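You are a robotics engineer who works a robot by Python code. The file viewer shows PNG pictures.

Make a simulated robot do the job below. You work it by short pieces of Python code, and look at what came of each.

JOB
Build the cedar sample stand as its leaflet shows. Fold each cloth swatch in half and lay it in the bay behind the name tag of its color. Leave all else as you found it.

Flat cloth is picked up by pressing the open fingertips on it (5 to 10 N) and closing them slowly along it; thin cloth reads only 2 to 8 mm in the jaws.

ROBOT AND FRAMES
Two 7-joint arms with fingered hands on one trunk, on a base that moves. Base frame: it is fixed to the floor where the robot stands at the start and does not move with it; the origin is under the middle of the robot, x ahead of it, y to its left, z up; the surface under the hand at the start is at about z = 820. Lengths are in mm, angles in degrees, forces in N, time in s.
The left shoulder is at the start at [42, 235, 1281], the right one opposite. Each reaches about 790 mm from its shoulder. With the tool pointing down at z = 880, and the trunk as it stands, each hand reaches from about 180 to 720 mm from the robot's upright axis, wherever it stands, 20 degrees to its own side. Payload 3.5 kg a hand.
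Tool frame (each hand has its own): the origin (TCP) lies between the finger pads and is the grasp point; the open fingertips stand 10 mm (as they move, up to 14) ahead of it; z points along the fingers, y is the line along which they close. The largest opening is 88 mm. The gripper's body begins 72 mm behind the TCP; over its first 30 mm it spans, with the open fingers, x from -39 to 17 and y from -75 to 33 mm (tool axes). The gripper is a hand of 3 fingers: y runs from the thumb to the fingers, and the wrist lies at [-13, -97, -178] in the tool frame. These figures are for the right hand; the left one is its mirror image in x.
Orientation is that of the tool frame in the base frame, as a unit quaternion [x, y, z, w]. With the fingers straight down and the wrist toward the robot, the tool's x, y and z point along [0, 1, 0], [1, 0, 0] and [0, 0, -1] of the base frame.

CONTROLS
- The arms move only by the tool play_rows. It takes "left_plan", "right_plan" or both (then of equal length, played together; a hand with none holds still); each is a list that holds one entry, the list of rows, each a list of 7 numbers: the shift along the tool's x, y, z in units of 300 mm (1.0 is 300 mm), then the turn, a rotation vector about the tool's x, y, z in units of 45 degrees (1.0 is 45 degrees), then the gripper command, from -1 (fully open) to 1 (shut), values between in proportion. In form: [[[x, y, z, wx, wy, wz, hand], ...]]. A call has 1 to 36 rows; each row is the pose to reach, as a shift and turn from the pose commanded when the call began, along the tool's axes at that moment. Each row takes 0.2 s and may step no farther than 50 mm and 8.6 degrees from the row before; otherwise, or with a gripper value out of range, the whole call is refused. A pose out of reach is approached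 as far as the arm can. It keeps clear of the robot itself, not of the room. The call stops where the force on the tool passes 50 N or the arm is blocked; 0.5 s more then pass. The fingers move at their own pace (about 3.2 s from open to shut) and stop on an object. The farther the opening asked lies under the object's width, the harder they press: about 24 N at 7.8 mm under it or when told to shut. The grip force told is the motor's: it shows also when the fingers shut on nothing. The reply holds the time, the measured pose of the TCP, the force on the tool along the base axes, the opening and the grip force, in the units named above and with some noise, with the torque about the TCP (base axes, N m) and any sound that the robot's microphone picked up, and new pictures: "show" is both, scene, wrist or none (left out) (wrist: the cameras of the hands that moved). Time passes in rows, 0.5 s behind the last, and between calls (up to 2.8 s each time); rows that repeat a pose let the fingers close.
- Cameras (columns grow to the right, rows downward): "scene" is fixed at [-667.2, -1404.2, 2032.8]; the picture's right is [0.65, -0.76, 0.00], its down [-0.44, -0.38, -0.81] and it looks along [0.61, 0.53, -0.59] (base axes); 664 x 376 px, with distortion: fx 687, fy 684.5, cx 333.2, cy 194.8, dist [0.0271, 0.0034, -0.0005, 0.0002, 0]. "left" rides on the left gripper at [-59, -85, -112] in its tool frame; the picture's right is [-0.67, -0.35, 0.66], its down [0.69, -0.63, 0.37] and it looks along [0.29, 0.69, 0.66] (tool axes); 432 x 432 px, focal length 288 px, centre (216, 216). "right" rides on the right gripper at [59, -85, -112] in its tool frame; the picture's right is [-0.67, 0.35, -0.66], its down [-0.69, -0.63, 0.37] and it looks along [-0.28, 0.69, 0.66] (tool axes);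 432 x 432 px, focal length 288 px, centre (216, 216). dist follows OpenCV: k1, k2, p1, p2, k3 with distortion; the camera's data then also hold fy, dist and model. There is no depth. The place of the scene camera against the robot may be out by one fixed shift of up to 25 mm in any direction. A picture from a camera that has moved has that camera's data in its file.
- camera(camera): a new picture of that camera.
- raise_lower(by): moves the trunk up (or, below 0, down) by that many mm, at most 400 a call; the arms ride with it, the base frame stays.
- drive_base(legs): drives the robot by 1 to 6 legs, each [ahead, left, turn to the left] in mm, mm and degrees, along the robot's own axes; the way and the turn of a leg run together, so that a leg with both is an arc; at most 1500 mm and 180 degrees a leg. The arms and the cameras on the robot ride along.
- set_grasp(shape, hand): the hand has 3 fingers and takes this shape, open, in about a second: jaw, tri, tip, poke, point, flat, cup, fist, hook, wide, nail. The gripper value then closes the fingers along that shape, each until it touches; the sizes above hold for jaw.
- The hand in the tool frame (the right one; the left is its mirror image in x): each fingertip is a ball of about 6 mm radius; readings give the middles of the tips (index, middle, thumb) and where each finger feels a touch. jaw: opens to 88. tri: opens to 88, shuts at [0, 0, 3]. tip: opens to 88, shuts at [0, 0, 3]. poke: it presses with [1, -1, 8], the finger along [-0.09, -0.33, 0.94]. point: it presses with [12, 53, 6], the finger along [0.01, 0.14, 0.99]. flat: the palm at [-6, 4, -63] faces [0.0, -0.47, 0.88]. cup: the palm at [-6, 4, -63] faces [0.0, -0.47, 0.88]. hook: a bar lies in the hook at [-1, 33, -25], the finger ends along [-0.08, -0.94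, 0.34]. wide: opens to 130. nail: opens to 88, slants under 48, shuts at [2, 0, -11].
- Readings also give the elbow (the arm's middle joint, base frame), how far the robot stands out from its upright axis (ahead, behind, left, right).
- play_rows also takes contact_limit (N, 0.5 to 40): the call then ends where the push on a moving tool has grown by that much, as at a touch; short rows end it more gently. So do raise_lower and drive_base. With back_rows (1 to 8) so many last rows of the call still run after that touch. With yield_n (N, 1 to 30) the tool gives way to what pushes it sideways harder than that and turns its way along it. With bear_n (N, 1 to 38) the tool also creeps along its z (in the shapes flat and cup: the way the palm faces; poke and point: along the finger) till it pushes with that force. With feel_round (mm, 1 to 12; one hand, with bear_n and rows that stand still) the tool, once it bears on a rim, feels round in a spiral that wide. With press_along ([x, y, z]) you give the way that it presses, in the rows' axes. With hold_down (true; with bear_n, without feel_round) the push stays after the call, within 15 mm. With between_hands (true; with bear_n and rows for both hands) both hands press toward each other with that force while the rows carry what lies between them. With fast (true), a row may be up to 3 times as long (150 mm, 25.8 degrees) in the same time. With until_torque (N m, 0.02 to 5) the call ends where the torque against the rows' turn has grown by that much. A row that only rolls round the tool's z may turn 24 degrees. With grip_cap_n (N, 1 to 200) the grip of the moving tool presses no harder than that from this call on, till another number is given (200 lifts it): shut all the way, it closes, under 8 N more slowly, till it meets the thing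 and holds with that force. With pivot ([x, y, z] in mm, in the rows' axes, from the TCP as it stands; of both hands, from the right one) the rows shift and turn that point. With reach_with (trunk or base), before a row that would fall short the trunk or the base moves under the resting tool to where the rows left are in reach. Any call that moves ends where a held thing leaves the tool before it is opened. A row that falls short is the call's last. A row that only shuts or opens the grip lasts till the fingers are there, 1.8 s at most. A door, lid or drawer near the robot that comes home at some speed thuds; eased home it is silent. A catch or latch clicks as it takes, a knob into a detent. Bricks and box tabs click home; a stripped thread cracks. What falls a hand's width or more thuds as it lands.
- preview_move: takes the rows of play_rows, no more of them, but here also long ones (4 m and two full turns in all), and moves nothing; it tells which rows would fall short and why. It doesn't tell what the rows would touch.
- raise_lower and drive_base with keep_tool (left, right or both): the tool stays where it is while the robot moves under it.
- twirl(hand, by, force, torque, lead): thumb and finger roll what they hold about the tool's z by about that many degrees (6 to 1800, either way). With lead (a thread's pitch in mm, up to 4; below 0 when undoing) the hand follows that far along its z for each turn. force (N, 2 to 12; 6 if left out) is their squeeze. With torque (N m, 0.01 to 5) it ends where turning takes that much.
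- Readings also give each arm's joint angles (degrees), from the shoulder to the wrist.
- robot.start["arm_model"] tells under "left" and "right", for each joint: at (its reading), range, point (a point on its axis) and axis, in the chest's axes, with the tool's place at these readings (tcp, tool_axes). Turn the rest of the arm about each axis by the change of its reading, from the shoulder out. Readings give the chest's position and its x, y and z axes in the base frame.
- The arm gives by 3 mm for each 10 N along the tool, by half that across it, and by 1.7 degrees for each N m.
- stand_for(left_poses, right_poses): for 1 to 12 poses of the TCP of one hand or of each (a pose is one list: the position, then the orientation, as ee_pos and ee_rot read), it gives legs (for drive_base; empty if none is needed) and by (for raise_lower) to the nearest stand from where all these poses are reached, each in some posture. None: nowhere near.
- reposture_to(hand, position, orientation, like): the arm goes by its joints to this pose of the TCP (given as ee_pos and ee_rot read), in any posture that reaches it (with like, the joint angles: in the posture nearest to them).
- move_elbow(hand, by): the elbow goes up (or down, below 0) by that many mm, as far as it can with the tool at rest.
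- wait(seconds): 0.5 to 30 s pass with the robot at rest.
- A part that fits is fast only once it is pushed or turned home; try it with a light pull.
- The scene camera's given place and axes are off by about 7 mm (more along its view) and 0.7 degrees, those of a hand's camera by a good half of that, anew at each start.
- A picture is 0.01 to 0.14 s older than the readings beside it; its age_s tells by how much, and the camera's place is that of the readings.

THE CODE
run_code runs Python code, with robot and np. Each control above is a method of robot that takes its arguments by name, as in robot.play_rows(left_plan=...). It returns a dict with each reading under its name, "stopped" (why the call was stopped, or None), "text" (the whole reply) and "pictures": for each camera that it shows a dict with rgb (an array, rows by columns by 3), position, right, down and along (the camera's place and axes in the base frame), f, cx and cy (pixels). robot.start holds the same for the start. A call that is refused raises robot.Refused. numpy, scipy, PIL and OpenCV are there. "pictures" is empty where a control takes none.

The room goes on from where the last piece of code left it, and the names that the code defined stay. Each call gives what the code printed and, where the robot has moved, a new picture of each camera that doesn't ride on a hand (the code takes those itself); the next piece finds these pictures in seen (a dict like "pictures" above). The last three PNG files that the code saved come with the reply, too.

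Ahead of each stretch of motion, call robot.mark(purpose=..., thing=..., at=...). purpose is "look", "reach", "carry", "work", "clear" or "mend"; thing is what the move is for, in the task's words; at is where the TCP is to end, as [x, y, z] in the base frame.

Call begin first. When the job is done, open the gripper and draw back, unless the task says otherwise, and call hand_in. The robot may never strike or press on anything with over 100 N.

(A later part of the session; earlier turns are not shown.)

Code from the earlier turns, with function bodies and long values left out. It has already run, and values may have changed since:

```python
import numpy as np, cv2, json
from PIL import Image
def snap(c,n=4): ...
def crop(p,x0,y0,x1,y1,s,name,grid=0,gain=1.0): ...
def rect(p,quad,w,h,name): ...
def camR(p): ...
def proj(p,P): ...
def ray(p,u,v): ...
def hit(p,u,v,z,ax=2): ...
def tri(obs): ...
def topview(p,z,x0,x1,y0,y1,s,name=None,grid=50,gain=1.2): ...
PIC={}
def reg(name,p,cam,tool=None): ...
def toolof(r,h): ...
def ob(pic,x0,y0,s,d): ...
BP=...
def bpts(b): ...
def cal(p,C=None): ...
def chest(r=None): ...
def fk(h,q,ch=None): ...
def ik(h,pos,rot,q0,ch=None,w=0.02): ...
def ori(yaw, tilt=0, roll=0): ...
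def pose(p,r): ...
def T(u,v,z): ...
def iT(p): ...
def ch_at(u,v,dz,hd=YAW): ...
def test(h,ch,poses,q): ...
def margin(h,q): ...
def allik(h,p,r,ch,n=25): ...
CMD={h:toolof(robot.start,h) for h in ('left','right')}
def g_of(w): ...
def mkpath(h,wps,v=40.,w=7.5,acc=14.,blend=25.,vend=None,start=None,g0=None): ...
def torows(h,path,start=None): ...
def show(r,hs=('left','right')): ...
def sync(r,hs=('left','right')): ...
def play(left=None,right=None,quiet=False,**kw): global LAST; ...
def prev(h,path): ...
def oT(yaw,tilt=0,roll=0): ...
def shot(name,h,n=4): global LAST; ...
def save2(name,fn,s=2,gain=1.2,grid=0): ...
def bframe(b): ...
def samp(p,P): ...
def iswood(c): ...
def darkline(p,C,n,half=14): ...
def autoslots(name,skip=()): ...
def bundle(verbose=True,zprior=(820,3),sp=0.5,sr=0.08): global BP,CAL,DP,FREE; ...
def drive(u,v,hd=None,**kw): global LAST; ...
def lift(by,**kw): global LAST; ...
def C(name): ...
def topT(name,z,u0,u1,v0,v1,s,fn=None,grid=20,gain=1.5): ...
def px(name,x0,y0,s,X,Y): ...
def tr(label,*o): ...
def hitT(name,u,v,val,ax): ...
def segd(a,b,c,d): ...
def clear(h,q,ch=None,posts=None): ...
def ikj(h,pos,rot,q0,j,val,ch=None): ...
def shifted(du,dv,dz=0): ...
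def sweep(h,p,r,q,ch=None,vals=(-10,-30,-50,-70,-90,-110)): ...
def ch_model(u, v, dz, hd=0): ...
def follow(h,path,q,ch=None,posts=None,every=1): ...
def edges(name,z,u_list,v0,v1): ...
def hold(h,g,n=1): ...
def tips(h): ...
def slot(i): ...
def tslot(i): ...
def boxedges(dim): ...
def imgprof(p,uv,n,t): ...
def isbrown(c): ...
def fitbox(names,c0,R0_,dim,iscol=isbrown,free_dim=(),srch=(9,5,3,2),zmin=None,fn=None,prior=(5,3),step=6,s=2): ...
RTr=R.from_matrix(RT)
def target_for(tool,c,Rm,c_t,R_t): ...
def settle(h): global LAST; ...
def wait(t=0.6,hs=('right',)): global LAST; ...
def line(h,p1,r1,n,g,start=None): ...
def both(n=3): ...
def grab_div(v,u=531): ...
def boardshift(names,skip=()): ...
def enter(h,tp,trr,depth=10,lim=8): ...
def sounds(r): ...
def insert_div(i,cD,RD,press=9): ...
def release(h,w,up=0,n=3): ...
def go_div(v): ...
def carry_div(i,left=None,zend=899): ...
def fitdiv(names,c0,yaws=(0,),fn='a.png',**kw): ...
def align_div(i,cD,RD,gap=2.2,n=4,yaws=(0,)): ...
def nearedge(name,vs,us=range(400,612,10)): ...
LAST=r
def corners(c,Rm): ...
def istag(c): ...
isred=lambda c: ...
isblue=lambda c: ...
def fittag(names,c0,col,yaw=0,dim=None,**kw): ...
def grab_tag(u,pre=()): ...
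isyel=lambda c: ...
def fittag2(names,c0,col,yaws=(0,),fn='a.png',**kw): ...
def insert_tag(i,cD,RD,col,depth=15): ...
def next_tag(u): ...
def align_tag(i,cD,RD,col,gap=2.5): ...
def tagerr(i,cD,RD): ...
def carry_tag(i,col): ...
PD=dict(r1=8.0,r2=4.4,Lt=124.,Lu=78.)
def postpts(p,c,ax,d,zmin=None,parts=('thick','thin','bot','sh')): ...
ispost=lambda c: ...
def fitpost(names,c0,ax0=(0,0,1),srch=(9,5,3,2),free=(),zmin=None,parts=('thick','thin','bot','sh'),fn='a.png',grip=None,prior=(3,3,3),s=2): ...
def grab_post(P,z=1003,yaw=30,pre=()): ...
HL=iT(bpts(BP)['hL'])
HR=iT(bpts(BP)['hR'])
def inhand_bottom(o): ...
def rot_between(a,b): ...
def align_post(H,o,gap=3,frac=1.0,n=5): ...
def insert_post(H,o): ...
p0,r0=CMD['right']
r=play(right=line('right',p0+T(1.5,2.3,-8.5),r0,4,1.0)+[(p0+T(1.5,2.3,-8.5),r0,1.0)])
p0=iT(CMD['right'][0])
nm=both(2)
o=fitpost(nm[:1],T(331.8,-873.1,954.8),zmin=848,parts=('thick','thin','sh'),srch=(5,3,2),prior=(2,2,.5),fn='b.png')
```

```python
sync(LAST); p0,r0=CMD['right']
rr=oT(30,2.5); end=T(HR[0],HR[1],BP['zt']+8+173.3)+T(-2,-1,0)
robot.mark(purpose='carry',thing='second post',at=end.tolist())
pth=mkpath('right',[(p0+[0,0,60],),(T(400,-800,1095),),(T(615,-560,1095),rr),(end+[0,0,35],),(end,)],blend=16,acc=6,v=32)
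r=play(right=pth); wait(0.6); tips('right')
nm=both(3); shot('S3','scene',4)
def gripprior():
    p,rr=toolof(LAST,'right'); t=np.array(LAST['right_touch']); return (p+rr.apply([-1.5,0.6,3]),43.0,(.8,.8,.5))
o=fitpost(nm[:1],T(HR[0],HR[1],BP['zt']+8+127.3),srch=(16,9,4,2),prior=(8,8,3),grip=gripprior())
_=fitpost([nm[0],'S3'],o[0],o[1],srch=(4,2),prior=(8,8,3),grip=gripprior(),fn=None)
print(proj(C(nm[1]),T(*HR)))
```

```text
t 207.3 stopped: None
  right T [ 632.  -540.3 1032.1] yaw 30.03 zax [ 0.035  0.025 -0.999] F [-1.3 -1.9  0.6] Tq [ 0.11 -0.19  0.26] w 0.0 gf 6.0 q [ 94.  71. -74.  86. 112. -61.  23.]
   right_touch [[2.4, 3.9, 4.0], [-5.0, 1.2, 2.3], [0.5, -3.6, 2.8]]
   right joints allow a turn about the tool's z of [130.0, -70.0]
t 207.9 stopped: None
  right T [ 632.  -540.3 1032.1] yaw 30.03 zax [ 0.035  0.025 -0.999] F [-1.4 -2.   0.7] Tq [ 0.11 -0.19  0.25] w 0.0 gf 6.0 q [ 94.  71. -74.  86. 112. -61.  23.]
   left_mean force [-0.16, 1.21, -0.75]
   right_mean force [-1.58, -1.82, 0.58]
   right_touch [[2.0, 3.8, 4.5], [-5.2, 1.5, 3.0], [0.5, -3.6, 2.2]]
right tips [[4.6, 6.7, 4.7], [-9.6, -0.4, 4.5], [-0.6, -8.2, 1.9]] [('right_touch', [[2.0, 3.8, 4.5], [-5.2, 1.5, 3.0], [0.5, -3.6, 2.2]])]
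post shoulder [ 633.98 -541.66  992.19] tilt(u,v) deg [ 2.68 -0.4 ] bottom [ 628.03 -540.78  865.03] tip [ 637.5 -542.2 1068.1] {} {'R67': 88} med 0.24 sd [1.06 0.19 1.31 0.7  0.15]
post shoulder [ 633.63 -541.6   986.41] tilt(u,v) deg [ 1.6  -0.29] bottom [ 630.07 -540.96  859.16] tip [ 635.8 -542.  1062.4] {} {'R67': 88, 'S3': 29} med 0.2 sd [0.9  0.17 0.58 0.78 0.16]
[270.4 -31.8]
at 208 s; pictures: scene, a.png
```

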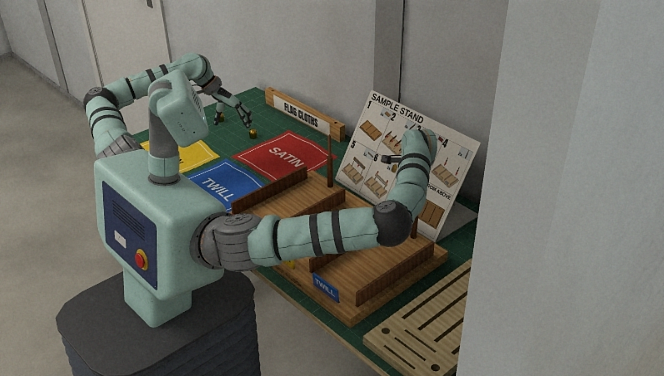

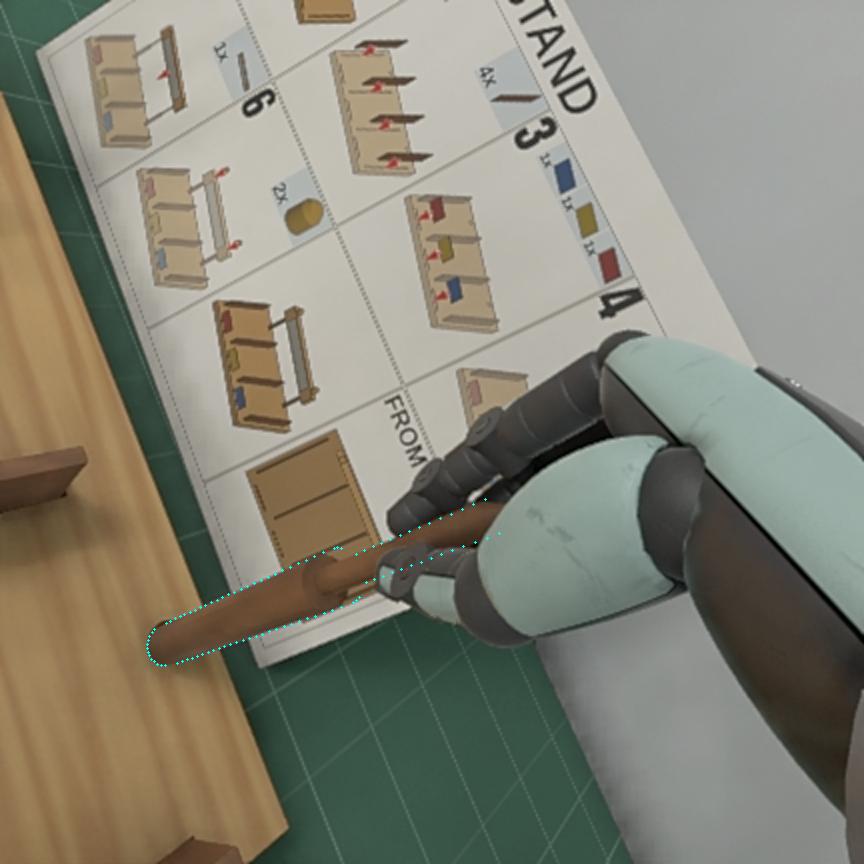

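```python
o=_
sync(LAST); p0,r0=CMD['right']; bot=o[0]-o[1]*PD['Lt']; tp=p0+T(HR[0],HR[1],BP['zt']+2.5)-bot
r=play(right=line('right',tp,r0,3,1.0)+[(tp,r0,1.0)]); tips('right')
nm=both(3); shot('S4','scene',6)
o=fitpost([nm[0],'S4'],o[0]+tp-p0,o[1],srch=(5,3,2),prior=(3,3,.3),grip=gripprior(),parts=('thick','thin','bot'),fn=None)
_=fitpost([nm[0]],o[0],o[1],srch=(3,2),prior=(3,3,.1),grip=gripprior(),parts=('thick','thin','bot'),fn=None)
crop(PIC[nm[0]],50,280,130,350,10,'b.png',0,1.4); crop(PIC['S4'],395,205,435,250,14,'c.png',0,1.6)
print(proj(C(nm[0]),T(*HR)))
```

```text
t 209.0 stopped: None
  right T [ 635.3 -539.5 1025.8] yaw 30.03 zax [ 0.035  0.025 -0.999] F [-2.  -1.7 -0.5] Tq [ 0.18 -0.28  0.14] w 0.0 gf 6.0 q [ 93.  71. -74.  85. 112. -61.  23.]
   right_touch [[2.6, 4.0, 4.3], [-5.1, 0.9, 2.4], [0.2, -3.9, 2.7]]
   right joints allow a turn about the tool's z of [140.0, -70.0]
right tips [[4.6, 6.7, 4.7], [-9.6, -0.4, 4.5], [-0.6, -8.2, 1.9]] [('right_touch', [[2.6, 4.0, 4.3], [-5.1, 0.9, 2.4], [0.2, -3.9, 2.7]])]
post shoulder [ 636.17 -540.63  975.25] tilt(u,v) deg [ 0.66 -0.31] bottom [ 634.69 -539.95  847.96] tip [ 637.  -541.  1051.2] {} {'R68': 84, 'S4': 33} med 0.23 sd [0.48 0.1  1.1  0.51 0.11]
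post shoulder [ 636.23 -540.63  975.26] tilt(u,v) deg [ 0.66 -0.31] bottom [ 634.75 -539.94  847.97] tip [ 637.1 -541.1 1051.3] {} {'R68': 84} med 0.16 sd [0.48 0.1  0.1  0.41 0.11]
[ 83.  321.2]
at 209 s; pictures: scene, b.png, c.png
```

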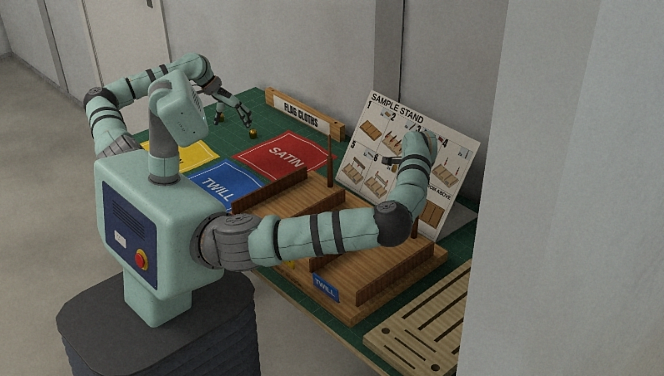

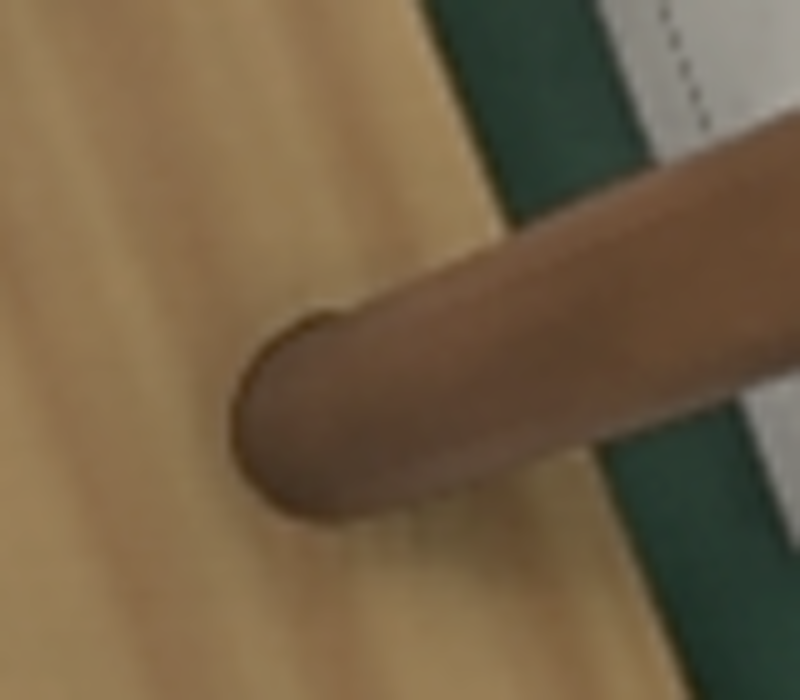

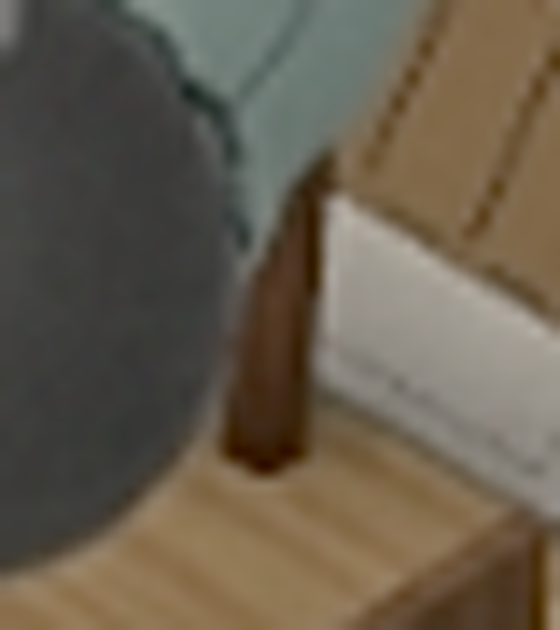

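```python
p0,r0=CMD['right']; tp=p0+T(0,0.3,0)
robot.mark(purpose='work',thing='second post into its hole',at=(tp-[0,0,27]).tolist())
r=play(right=[(tp-[0,0,d],r0,1.0) for d in (1.5,4,7,10,13)],contact_limit=5)
if not r['stopped']:
    e=T(iT(tp)[0]-2.2,iT(tp)[1]+1,995.5)
    r=play(right=line('right',e,r0,5,1.0)+[(e,r0,1.0)]); print(sounds(r))
tips('right'); nm=both(3); shot('S5','scene',4)
o=fitpost([nm[0]],T(634,-539.5,953),srch=(6,4,2),prior=(3,3,3),zmin=853,parts=('thick','thin','sh'))
```

```text
t 210.5 stopped: None
  right T [ 635.6 -539.3 1013.1] yaw 30.03 zax [ 0.035  0.025 -0.999] F [ 1.8 -0.9 -0.3] Tq [0.14 0.18 0.36] w 0.0 gf 6.5 q [ 92.  70. -74.  86. 110. -59.  23.]
   right_touch [[2.4, 4.4, 4.3], [-5.2, 0.9, 2.9], [0.3, -3.0, 3.1]]
   right joints allow a turn about the tool's z of [140.0, -70.0]
t 212.1 stopped: None
  right T [ 633.6 -537.4  998.4] yaw 30.03 zax [ 0.038  0.026 -0.999] F [-0.2 -2.3  6.2] Tq [0.17 0.06 0.17] w 0.0 gf 6.4 q [ 90.  70. -75.  86. 108. -57.  23.]
   right_touch [[2.1, 3.5, 3.3], [-4.7, 0.1, 1.8], [-0.2, -4.3, 2.3]]
   right joints allow a turn about the tool's z of [140.0, -70.0]
[]
right tips [[5.7, 6.3, 4.1], [-9.1, -0.4, 3.3], [0.2, -8.4, 1.7]] [('right_touch', [[2.1, 3.5, 3.3], [-4.7, 0.1, 1.8], [-0.2, -4.3, 2.3]])]
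post shoulder [ 636.51 -538.82  952.08] tilt(u,v) deg [3.09 0.25] bottom [ 629.64 -539.38  824.97] tip [ 640.6 -538.5 1028. ] {} {'R69': 68} med 0.15 sd [0.93 0.15 1.1  2.24 0.32]
at 212 s; pictures: scene, a.png
```

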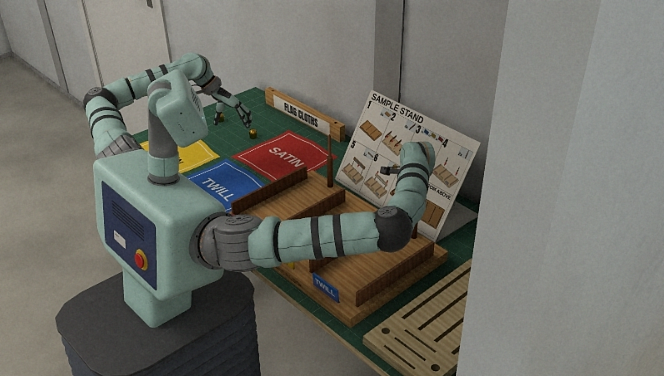

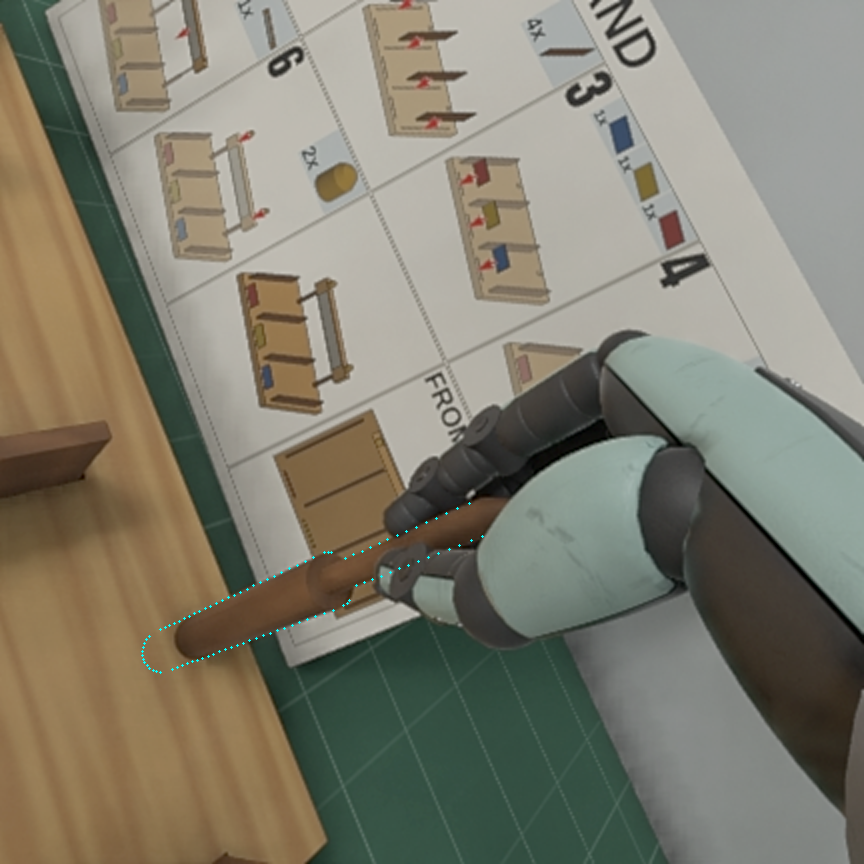

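```python
issign=lambda c: (c[0]>60 and c[0]>1.15*c[1] and c[1]>1.2*c[2]) 
cS,RS,dS=fitbox(['S3','R62','R63','R0','L0','R4'],T(877,201,849.5),RTr,[22,400,60],iscol=issign,free_dim=(0,1,2),srch=(6,4,2),step=8)
crop(PIC['S3'],200,80,360,150,8,'a.png',10,1.3)
crop(PIC['R62'],140,70,220,150,10,'b.png',10,1.3)
crop(PIC['R6'],310,130,360,170,14,'c.png',10,1.3)
```

```text
box c [875.23 201.37 849.55] rot(T) [0.1  6.23 1.15] dim [ 24.55 397.87  59.09] n {'S3': 125, 'R62': 74, 'R63': 86, 'R0': 21, 'L0': 68, 'R4': 67} med 0.27 sd [0.73 1.   0.52 0.17 0.68 0.21 0.54 2.16 0.53]
at 212 s; pictures: a.png, b.png, c.png
```

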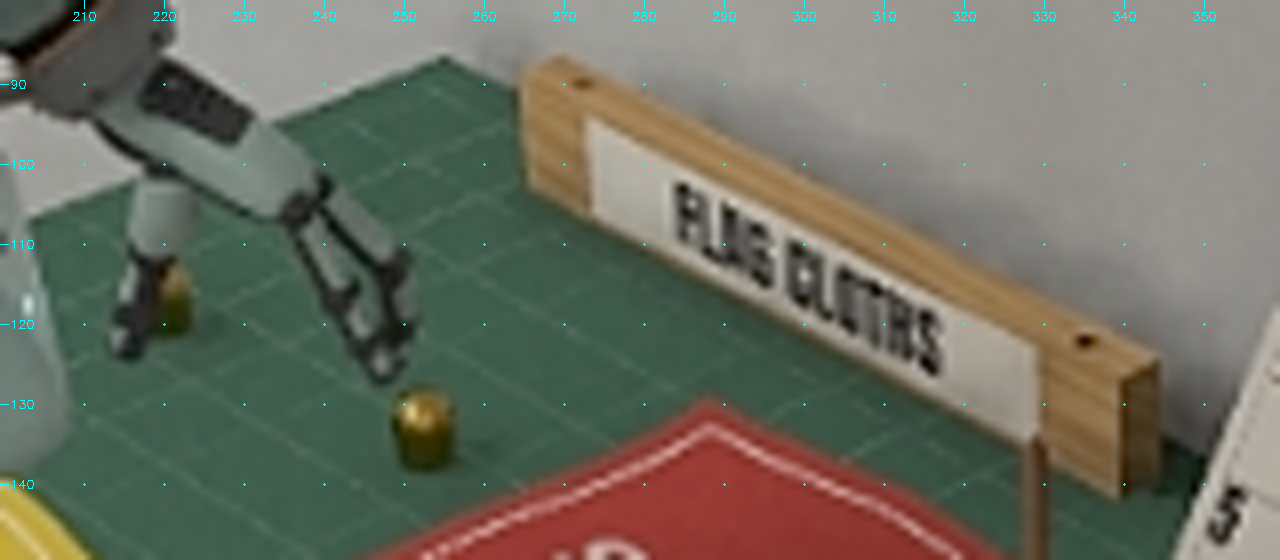

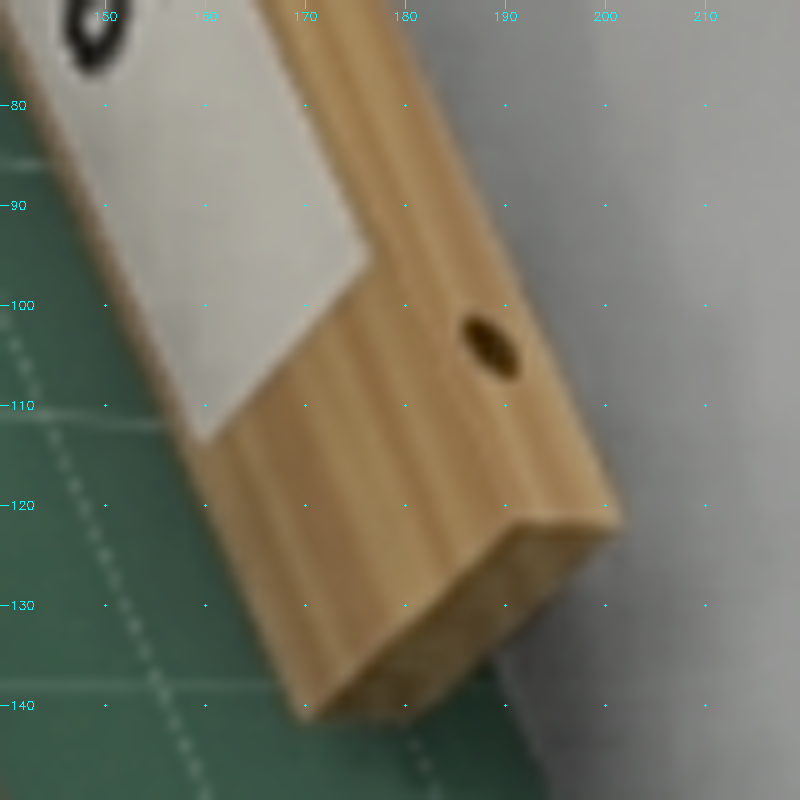

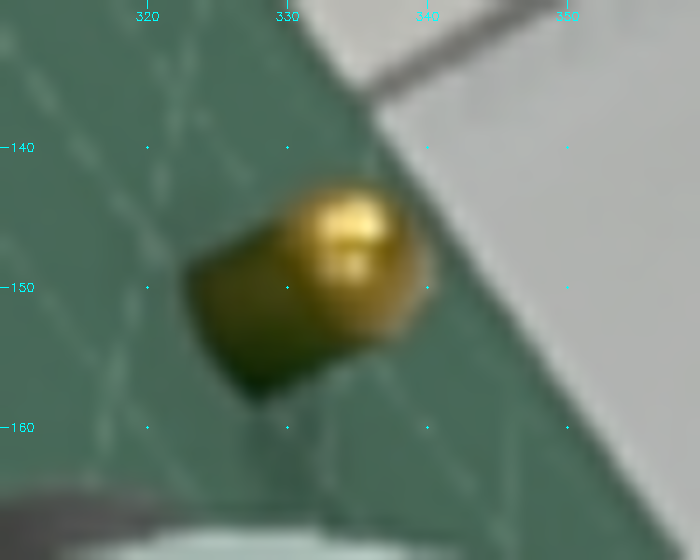

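```python
def hp(name,x0,y0,s,X,Y,z): return hitT(name,x0+X/s-.5,y0+Y/s-.5,z,2)
print('R62 top FR,BR,hole',hp('R62',140,70,10,517,522,879.6),hp('R62',140,70,10,626,524,879.6),hp('R62',140,70,10,490,348,879.6),'bottom',hp('R62',140,70,10,303,722,819.6),hp('R62',140,70,10,410,722,819.6),'wall',hp('R62',140,70,10,520,722,819.6))
print('S3 holes',hp('S3',200,80,8,583,83,879.6),hp('S3',200,80,8,1086,342,879.6),'top FL,BL',hp('S3',200,80,8,519,76,879.6),hp('S3',200,80,8,560,55,879.6),'top FR,BR',hp('S3',200,80,8,1121,379,879.6),hp('S3',200,80,8,1162,358,879.6),'table corner',hp('S3',200,80,8,447,55,819.6))
tr('cap A top',px('R6',310,130,14,357,262),px('L0',0,0,2,297,742),px('S0',135,80,6,511,213))
tr('cap B top',px('S3',200,80,8,423,415),px('R13',0,0,2,689,308),px('R19',0,0,2,689,246))
qR=np.array(LAST['right_joint angles']); qL=np.array(LAST['left_joint angles'])
for u,dz,tl in [(50,-200,20),(50,-200,30),(50,-130,35),(50,-260,20),(50,-260,10)]:
    ch=ch_model(u,201,dz); print(u,dz,tl)
    q,e=ik('left',T(600,311,1000),oT(0,tl),qL,ch)
    for p in (T(877,311,865),T(877,311,930),T(634,311,1090),T(634,311,1000)):
        q,e=ik('left',p,oT(0,tl),q,ch); pts=fk('left',q,ch)[2]; print('   ',np.round(q),round(e,1),np.round(iT(pts[3])),round(np.linalg.norm(pts[5]-pts[1])))
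```

```text
R62 top FR,BR,hole [865.4   0.2 879.6] [890.9   1.1 879.6] [876.9  32.2 879.6] bottom [865.8   1.  819.6] [890.5   0.8 819.6] wall [917.8   0.6 819.6]
S3 holes [874.2 370.3 879.6] [876.7  32.5 879.6] top FL,BL [857.3 396.3 879.6] [884.4 400.1 879.6] top FR,BR [865.9  -0.7 879.6] [890.6   0.2 879.6] table corner [916.9 535.7 819.6]
cap A top [658.1 404.8 842.8] [[-0.1, -0.1], [0.0, -0.1], [0.0, -0.0]]
cap B top [673.4 233.3 841. ] [[0.0, 0.0], [0.1, -0.1], [-0.0, 0.1]]
50 -200 20
    [ 95.  16. -60.  17.  54. -39.  47.] 0.3 [ 448.  394. 1029.] 589
    [ 98.  21. -58.  26.  58. -49.  50.] 0.0 [ 452.  414. 1057.] 585
    [114.  63. -70. 111.  88. -98. 107.] 0.0 [ 387.  591. 1180.] 380
    [104.  61. -74. 117.  75. -95. 114.] 0.0 [ 398.  598. 1136.] 355
50 -200 30
    [ 84.  21. -46.  38.  22. -42.  65.] 0.1 [441. 439. 983.] 574
    [ 87.  24. -43.  44.  30. -51.  61.] 0.0 [ 447.  449. 1009.] 566
    [  95.   56.  -48.  118.   75. -114.  109.] 0.0 [ 411.  589. 1098.] 354
    [  84.   55.  -54.  122.   61. -109.  112.] 0.0 [ 405.  600. 1048.] 334
50 -130 35
    [ 83.   9. -72.  11.   1. -19.  97.] 15.6 [ 412.  382. 1046.] 590
    [ 87.  13. -68.  17.  20. -24.  78.] 0.0 [ 423.  394. 1077.] 589
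    [  85.   56.  -60.  120.   55. -102.  113.] 0.0 [ 385.  601. 1143.] 344
    [ 76.  53. -67. 119.  39. -98. 117.] 0.0 [ 381.  602. 1095.] 346
50 -260 20
    [100.  29. -65.  42.  58. -55.  63.] 0.0 [470. 455. 992.] 568
    [105.  30. -62.  40.  64. -61.  58.] 0.0 [ 470.  450. 1024.] 571
    [ 128.   65.  -72.  107.   98. -101.  104.] 0.0 [ 386.  586. 1157.] 394
    [118.  65. -76. 117.  86. -97. 112.] 0.0 [ 398.  598. 1120.] 355
50 -260 10
    [108.  17. -71.  12.  84. -55.  38.] 2.7 [ 466.  380. 1016.] 590
    [114.  19. -74.  11.  92. -60.  37.] 6.4 [ 463.  379. 1049.] 590
    [141.  63. -89.  99. 111. -92.  95.] 0.0 [ 368.  569. 1197.] 427
    [132.  65. -91. 110.  98. -85. 104.] 0.0 [ 383.  582. 1166.] 386
at 212 s; pictures: none, as the robot has not moved
```

```python
p0=iT(CMD['right'][0]); robot.mark(purpose='clear',thing='second post',at=T(p0[0],p0[1],1066).tolist())
release('right',42,3,n=4)
TL=20
pr=mkpath('right',[(T(p0[0]+2,p0[1]+1,1068),),(T(575,-417,1070),oT(0,TL))],blend=12,acc=10,v=30)
pl=mkpath('left',[(T(540,-50,1060),oT(-25,10),g_of(60)),(T(575,-187,1070),oT(0,TL),g_of(42))],v=32,acc=10)
prev('right',pr); prev('left',pl)
robot.mark(purpose='reach',thing='sign',at=T(878,86,915).tolist())
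r=play(right=pr,left=pl)
nm=both(3); PP0=nm
r=drive(52,201)
r=lift(-110)
nm=both(3); save2(nm[0],'a.png'); save2(nm[1],'b.png')
```

```text
open 32.4 [-0.6, -1.5, -1.2]
right 10 every row is in reach
right fingertips at the last pose, as now bent (base frame): [[555.0, -471.0, 1076.0], [553.0, -485.0, 1076.0], [504.0, -472.0, 1059.0]]
left 12 every row is in reach
left fingertips at the last pose, as now bent (base frame): [[599.0, -253.0, 1086.0], [602.0, -240.0, 1085.0], [507.0, -239.0, 1053.0]]
t 216.7 stopped: None
  left T [ 576.  -186.6 1070.9] yaw -0.05 zax [ 0.346 -0.002 -0.938] F [-1.1  2.5  1.9] Tq [-0.01  0.04 -0.46] w 41.9 gf 0.1 q [  84.   55.  -52.  116.   73. -107.  107.]
  right T [ 575.4 -417.6 1070.1] yaw 0.02 zax [ 0.339 -0.001 -0.941] F [ 0.2 -2.7  1.3] Tq [0.06 0.27 0.27] w 40.2 gf 0.2 q [108.  63. -83. 117.  74. -88. 114.]
   left joints allow a turn about the tool's z of [160.0, -40.0]
   right joints allow a turn about the tool's z of [50.0, -160.0]
t 220.1 stopped: None
  left T [ 625.1  312.9 1070.6] yaw 0.04 zax [ 0.346 -0.002 -0.938] F [-2.4  1.2  0.1] Tq [-0.06 -0.25 -0.35] w 41.9 gf 0.2 q [  84.   55.  -52.  116.   73. -107.  107.]
  right T [ 625.2   81.1 1070.1] yaw 0.19 zax [ 0.344  0.    -0.939] F [-0.8 -0.8  0.5] Tq [-0.12  0.05 -0.06] w 40.2 gf 0.0 q [108.  63. -83. 117.  74. -88. 114.]
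robot T [ 52.9 192.6   0. ] -5.4 chest [  75.7  194.7 1129.8] [0.9817, -0.0955, -0.1649]
t 222.0 stopped: None
  left T [623.2 312.  963.6] yaw 0.09 zax [ 0.348  0.001 -0.937] F [-0.   2.3  1.3] Tq [ 0.02  0.07 -0.5 ] w 41.9 gf 0.0 q [  96.   61.  -50.  127.   84. -119.  118.]
  right T [622.7  80.1 962.4] yaw 0.33 zax [ 0.344  0.003 -0.939] F [ 1.2 -1.7  2.2] Tq [0.1  0.4  0.17] w 40.2 gf 0.0 q [ 106.   66.  -62.  128.   84. -110.  120.]
chest [ 125.1  194.  1006.3] [0.9393, -0.0913, -0.3306] [-98.0, 357.0] [610.0, 240.0, 470.0, 480.0]
at 222 s; pictures: scene, a.png, b.png
```

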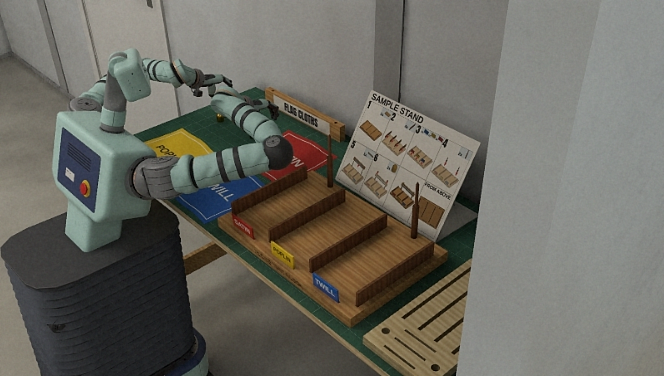

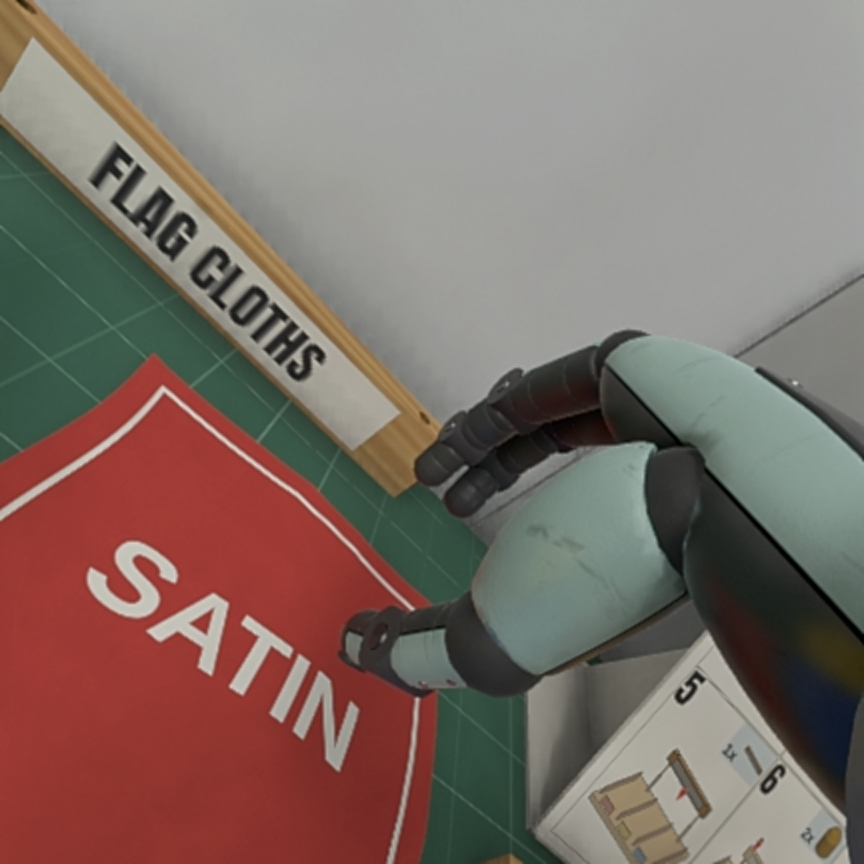

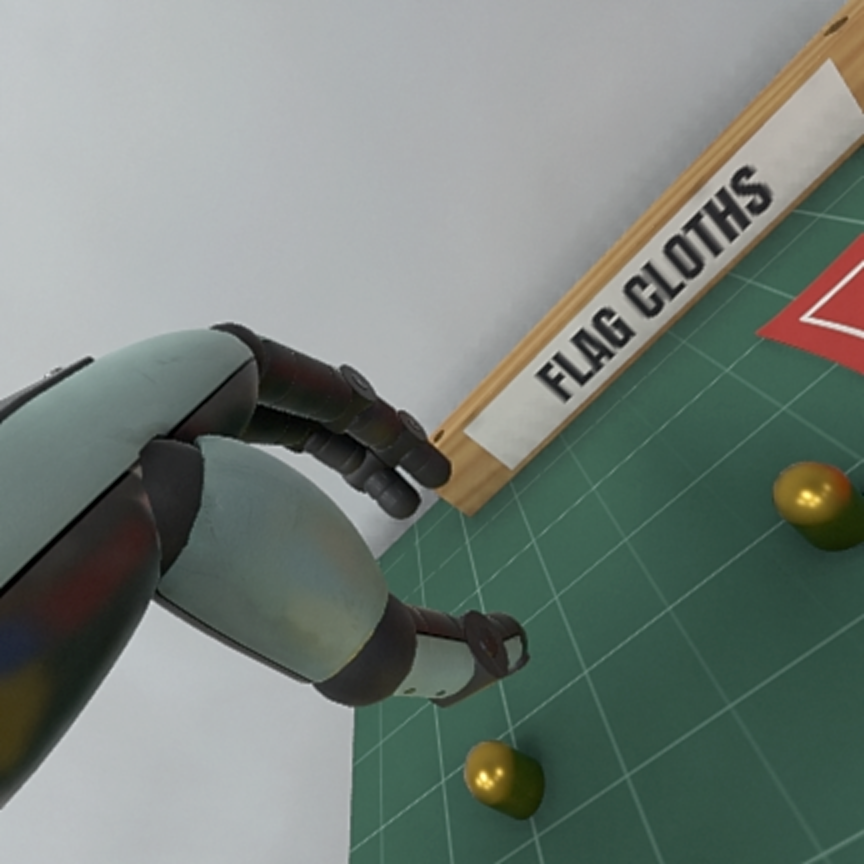

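```python
Rn,Ln=nm; SG0=nm
hR_=tr('hole R',px(Rn,0,0,2,426,419),px(Ln,0,0,2,835,26),px('R62',140,70,10,490,348))
hL_=tr('hole L',px(Rn,0,0,2,26,6),px(Ln,0,0,2,439,436),px('S3',200,80,8,583,83))
print('bottom corners',hp(Rn,0,0,2,395,498,819.6),hp(Ln,0,0,2,471,518,819.6))
tr('label TR',px(Rn,0,0,2,401,412),px(Ln,0,0,2,830,59)); tr('label TL',px(Rn,0,0,2,32,37),px(Ln,0,0,2,464,430))
for v in (86,316):
    for n_ in nm:
        p=C(n_); t=np.arange(870,900,.2); c=samp(p,np.array([T(u,v,879.6) for u in t]))
        if c is not None:
            d=np.linalg.norm(np.gradient(c,axis=0),axis=1); print(n_,v,'back edge',t[d.argmax()].round(1))
sync(LAST)
G={'right':T(878,86,864),'left':T(877,316,864)}
P1={h:mkpath(h,[(G[h]+T(-25,0,62),oT(0,TL)),(G[h]+[0,0,38],),(G[h],)],blend=10,acc=8,v=34) for h in G}
for h in G: prev(h,P1[h]); follow(h,P1[h],np.array(LAST[h+'_joint angles']),every=5)
```

```text
hole R [878.4  32.7 879.1] [[-0.6, -0.5], [1.2, -0.7], [0.3, -0.0]]
hole L [873.8 369.3 879.1] [[-0.3, -0.8], [-0.2, -0.2], [0.1, 0.2]]
bottom corners [866.3  -0.3 819.6] [857.7 400.3 819.6]
label TR [868.3  49.9 872.5] [[-0.3, 0.3], [-0.4, -0.4]]
label TL [858.7 350.  874.9] [[-0.0, 0.0], [-0.0, -0.0]]
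R71 86 back edge 870.2
L71 86 back edge 870.6
R71 316 back edge 881.2
L71 316 back edge 880.8
right 13 every row is in reach
right fingertips at the last pose, as now bent (base frame): [[911.0, -2.0, 868.0], [909.0, -16.0, 868.0], [859.0, -3.0, 850.0]]
    [630.  80. 961.] [ 104.   66.  -62.  126.   82. -108.  117.] 0.0 elbow [ 428. -214. 1062.] clear 518
    [758.  84. 941.] [101.  54. -63.  96.  68. -88.  94.] 0.0 elbow [ 458. -172. 1030.] clear 565
    [878.  86. 886.] [102.  36. -66.  54.  59. -61.  69.] 0.0 elbow [ 487.  -85. 1003.] clear 652
    [878.  86. 864.] [100.  36. -66.  54.  57. -59.  70.] 0.0 elbow [486. -85. 992.] clear 652
left 13 every row is in reach
left fingertips at the last pose, as now bent (base frame): [[932.0, 217.0, 867.0], [933.0, 231.0, 867.0], [881.0, 227.0, 850.0]]
    [630. 312. 962.] [  95.   60.  -50.  125.   83. -118.  116.] 0.0 elbow [ 436.  598. 1018.] clear 1059
    [758. 314. 942.] [ 94.  50. -51.  95.  65. -94.  89.] 0.0 elbow [458. 559. 993.] clear 1085
    [877. 316. 886.] [ 98.  34. -55.  54.  54. -64.  65.] 0.0 elbow [483. 479. 983.] clear 1122
    [877. 316. 864.] [ 96.  34. -56.  54.  52. -62.  66.] 0.0 elbow [481. 479. 973.] clear 1122
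at 222 s; pictures: scene
```

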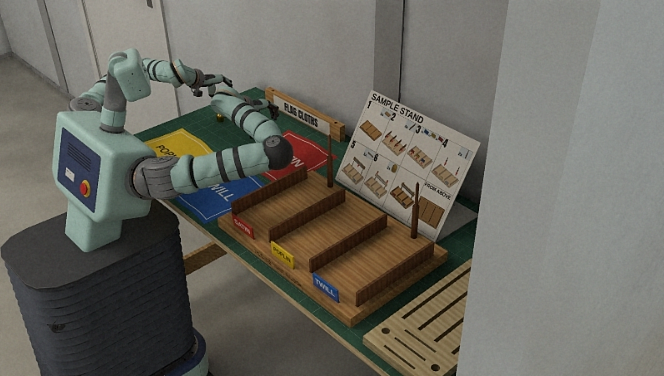

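```python
def toolview(name,toolpose,xplane,s=5,yr=(-110,80),zr=(-130,25)):
    p=C(name); ys=np.arange(*yr,1/s); zs=np.arange(*zr,1/s); Y,Z=np.meshgrid(ys,zs)
    P=toolpose[0]+toolpose[1].apply(np.stack([np.full(Y.size,xplane),Y.ravel(),Z.ravel()],1))
    uv=proj(p,P).reshape(*Y.shape,2).astype(np.float32)
    a=np.ascontiguousarray(cv2.remap((255*(p['rgb']/255.)**(1/1.5)).astype(np.uint8),uv[...,0],uv[...,1],cv2.INTER_CUBIC))
    for y in range(yr[0]//20*20+20,yr[1],20):
        for z in range(zr[0]//20*20+20,zr[1],20):
            cv2.drawMarker(a,((y-yr[0])*s,(z-zr[0])*s),(255,255,0),cv2.MARKER_CROSS,5,1); cv2.putText(a,str(z),(2,(z-zr[0])*s+4),0,.4,(255,255,0),1)
        cv2.putText(a,str(y),((y-yr[0])*s-10,12),0,.4,(255,255,0),1)
    return a
Image.fromarray(np.hstack([toolview('L54',PIC['R54']['tool'],5,s=4),toolview('L46',PIC['R46']['tool'],5,s=4)])).save('a.png')
```

```text
at 222 s; pictures: a.png
```

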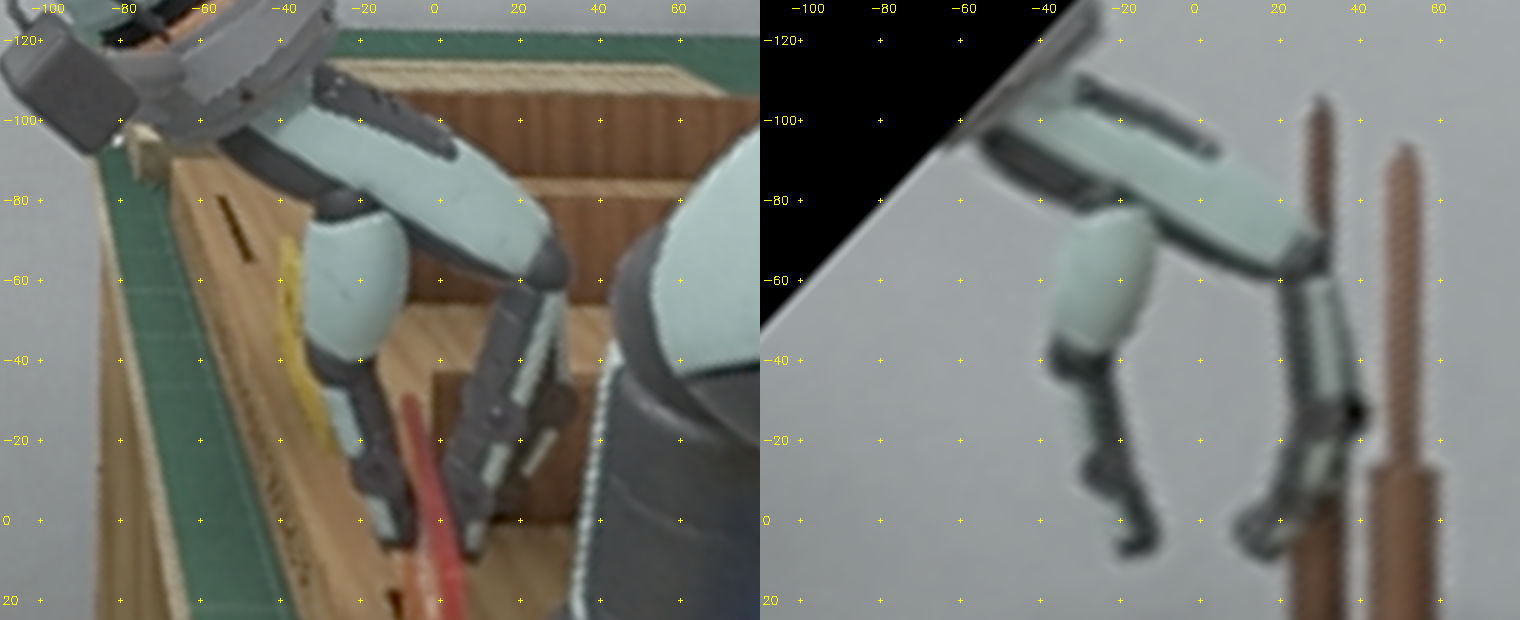

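```python
save2('R71','a.png'); save2('L71','b.png')
```

```text
at 222 s; pictures: a.png, b.png
```

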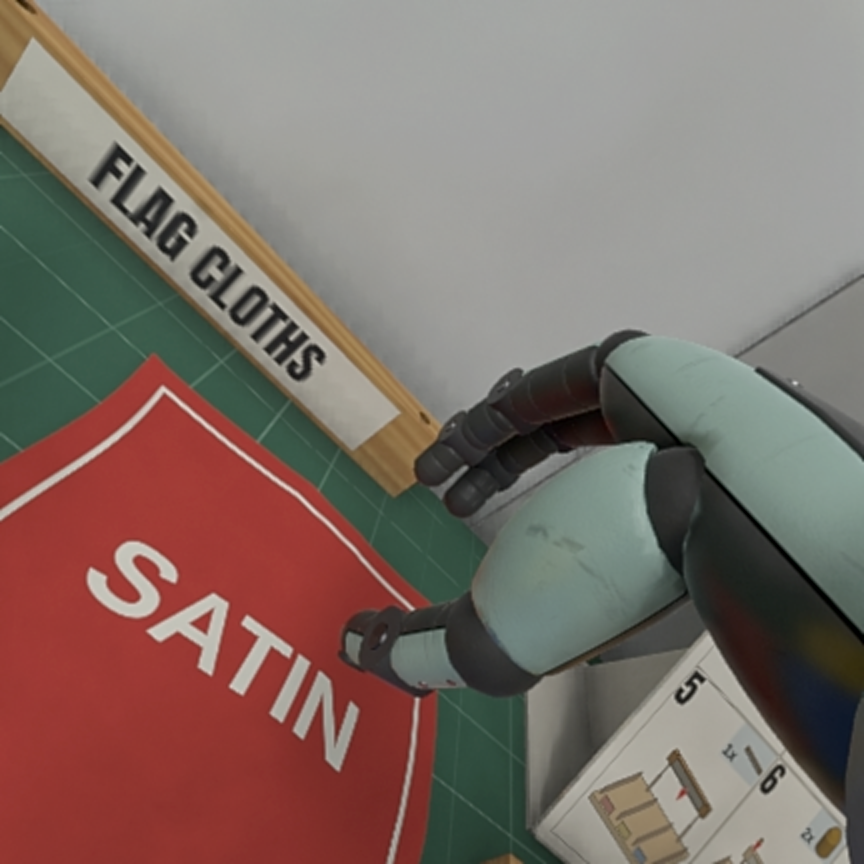

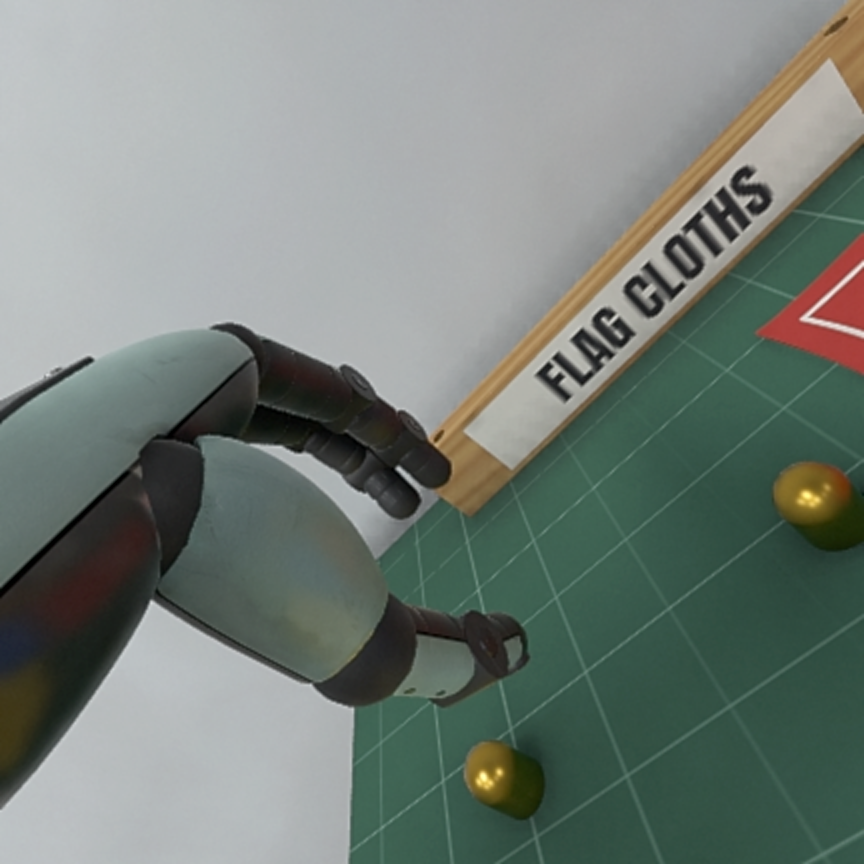

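```python
sync(LAST)
def signu(v): return 866.3+(857.7-866.3)*v/400+12.5
GS={'right':T(signu(86)-1.5,86,863),'left':T(signu(316)-1.5,316,863)}
RS=oT(1.2,20)
g35=g_of(36)
pp={h:mkpath(h,[(GS[h]+T(-28,0,60),RS,g35),(GS[h]+[0,0,32],RS,g35)],v=40,blend=22) for h in GS}
for h in pp: print(h,len(pp[h]),[np.round(iT(x[0])).tolist() for x in pp[h]])
robot.mark(purpose='reach',thing='sign',at=GS['right'].tolist())
r=play(**pp)
SG1=both(3); save2(SG1[0],'a.png'); save2(SG1[1],'b.png')
tips('right'); tips('left')
```

```text
right 9 [[636.0, 80.0, 960.0], [661.0, 81.0, 956.0], [698.0, 82.0, 949.0], [736.0, 83.0, 943.0], [773.0, 84.0, 936.0], [811.0, 85.0, 929.0], [846.0, 86.0, 920.0], [866.0, 86.0, 904.0], [875.0, 86.0, 895.0]]
left 9 [[636.0, 312.0, 961.0], [661.0, 313.0, 957.0], [697.0, 313.0, 950.0], [734.0, 314.0, 943.0], [771.0, 315.0, 936.0], [808.0, 315.0, 929.0], [842.0, 316.0, 919.0], [861.0, 316.0, 904.0], [871.0, 316.0, 895.0]]
t 224.9 stopped: None
  left T [872.4 315.6 891.4] yaw 1.10 zax [ 0.336  0.005 -0.942] F [-1.4  2.2  0. ] Tq [-0.12 -0.24 -0.35] w 36.7 gf 0.2 q [ 97.  36. -53.  58.  54. -69.  68.]
  right T [877.8  85.4 892.7] yaw 1.18 zax [ 0.344  0.006 -0.939] F [-1.1 -2.2 -0.2] Tq [0.09 0.02 0.35] w 35.6 gf 0.1 q [101.  37. -62.  56.  59. -63.  68.]
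   left joints allow a turn about the tool's z of [60.0, -50.0]
   right joints allow a turn about the tool's z of [40.0, -50.0]
right tips [[5.3, 23.9, 3.4], [-8.8, 24.5, 3.2], [0.7, -24.9, 3.0]] []
left tips [[-5.7, 23.9, 2.8], [9.8, 24.3, 2.2], [0.7, -25.0, 2.0]] []
at 225 s; pictures: scene, a.png, b.png
```

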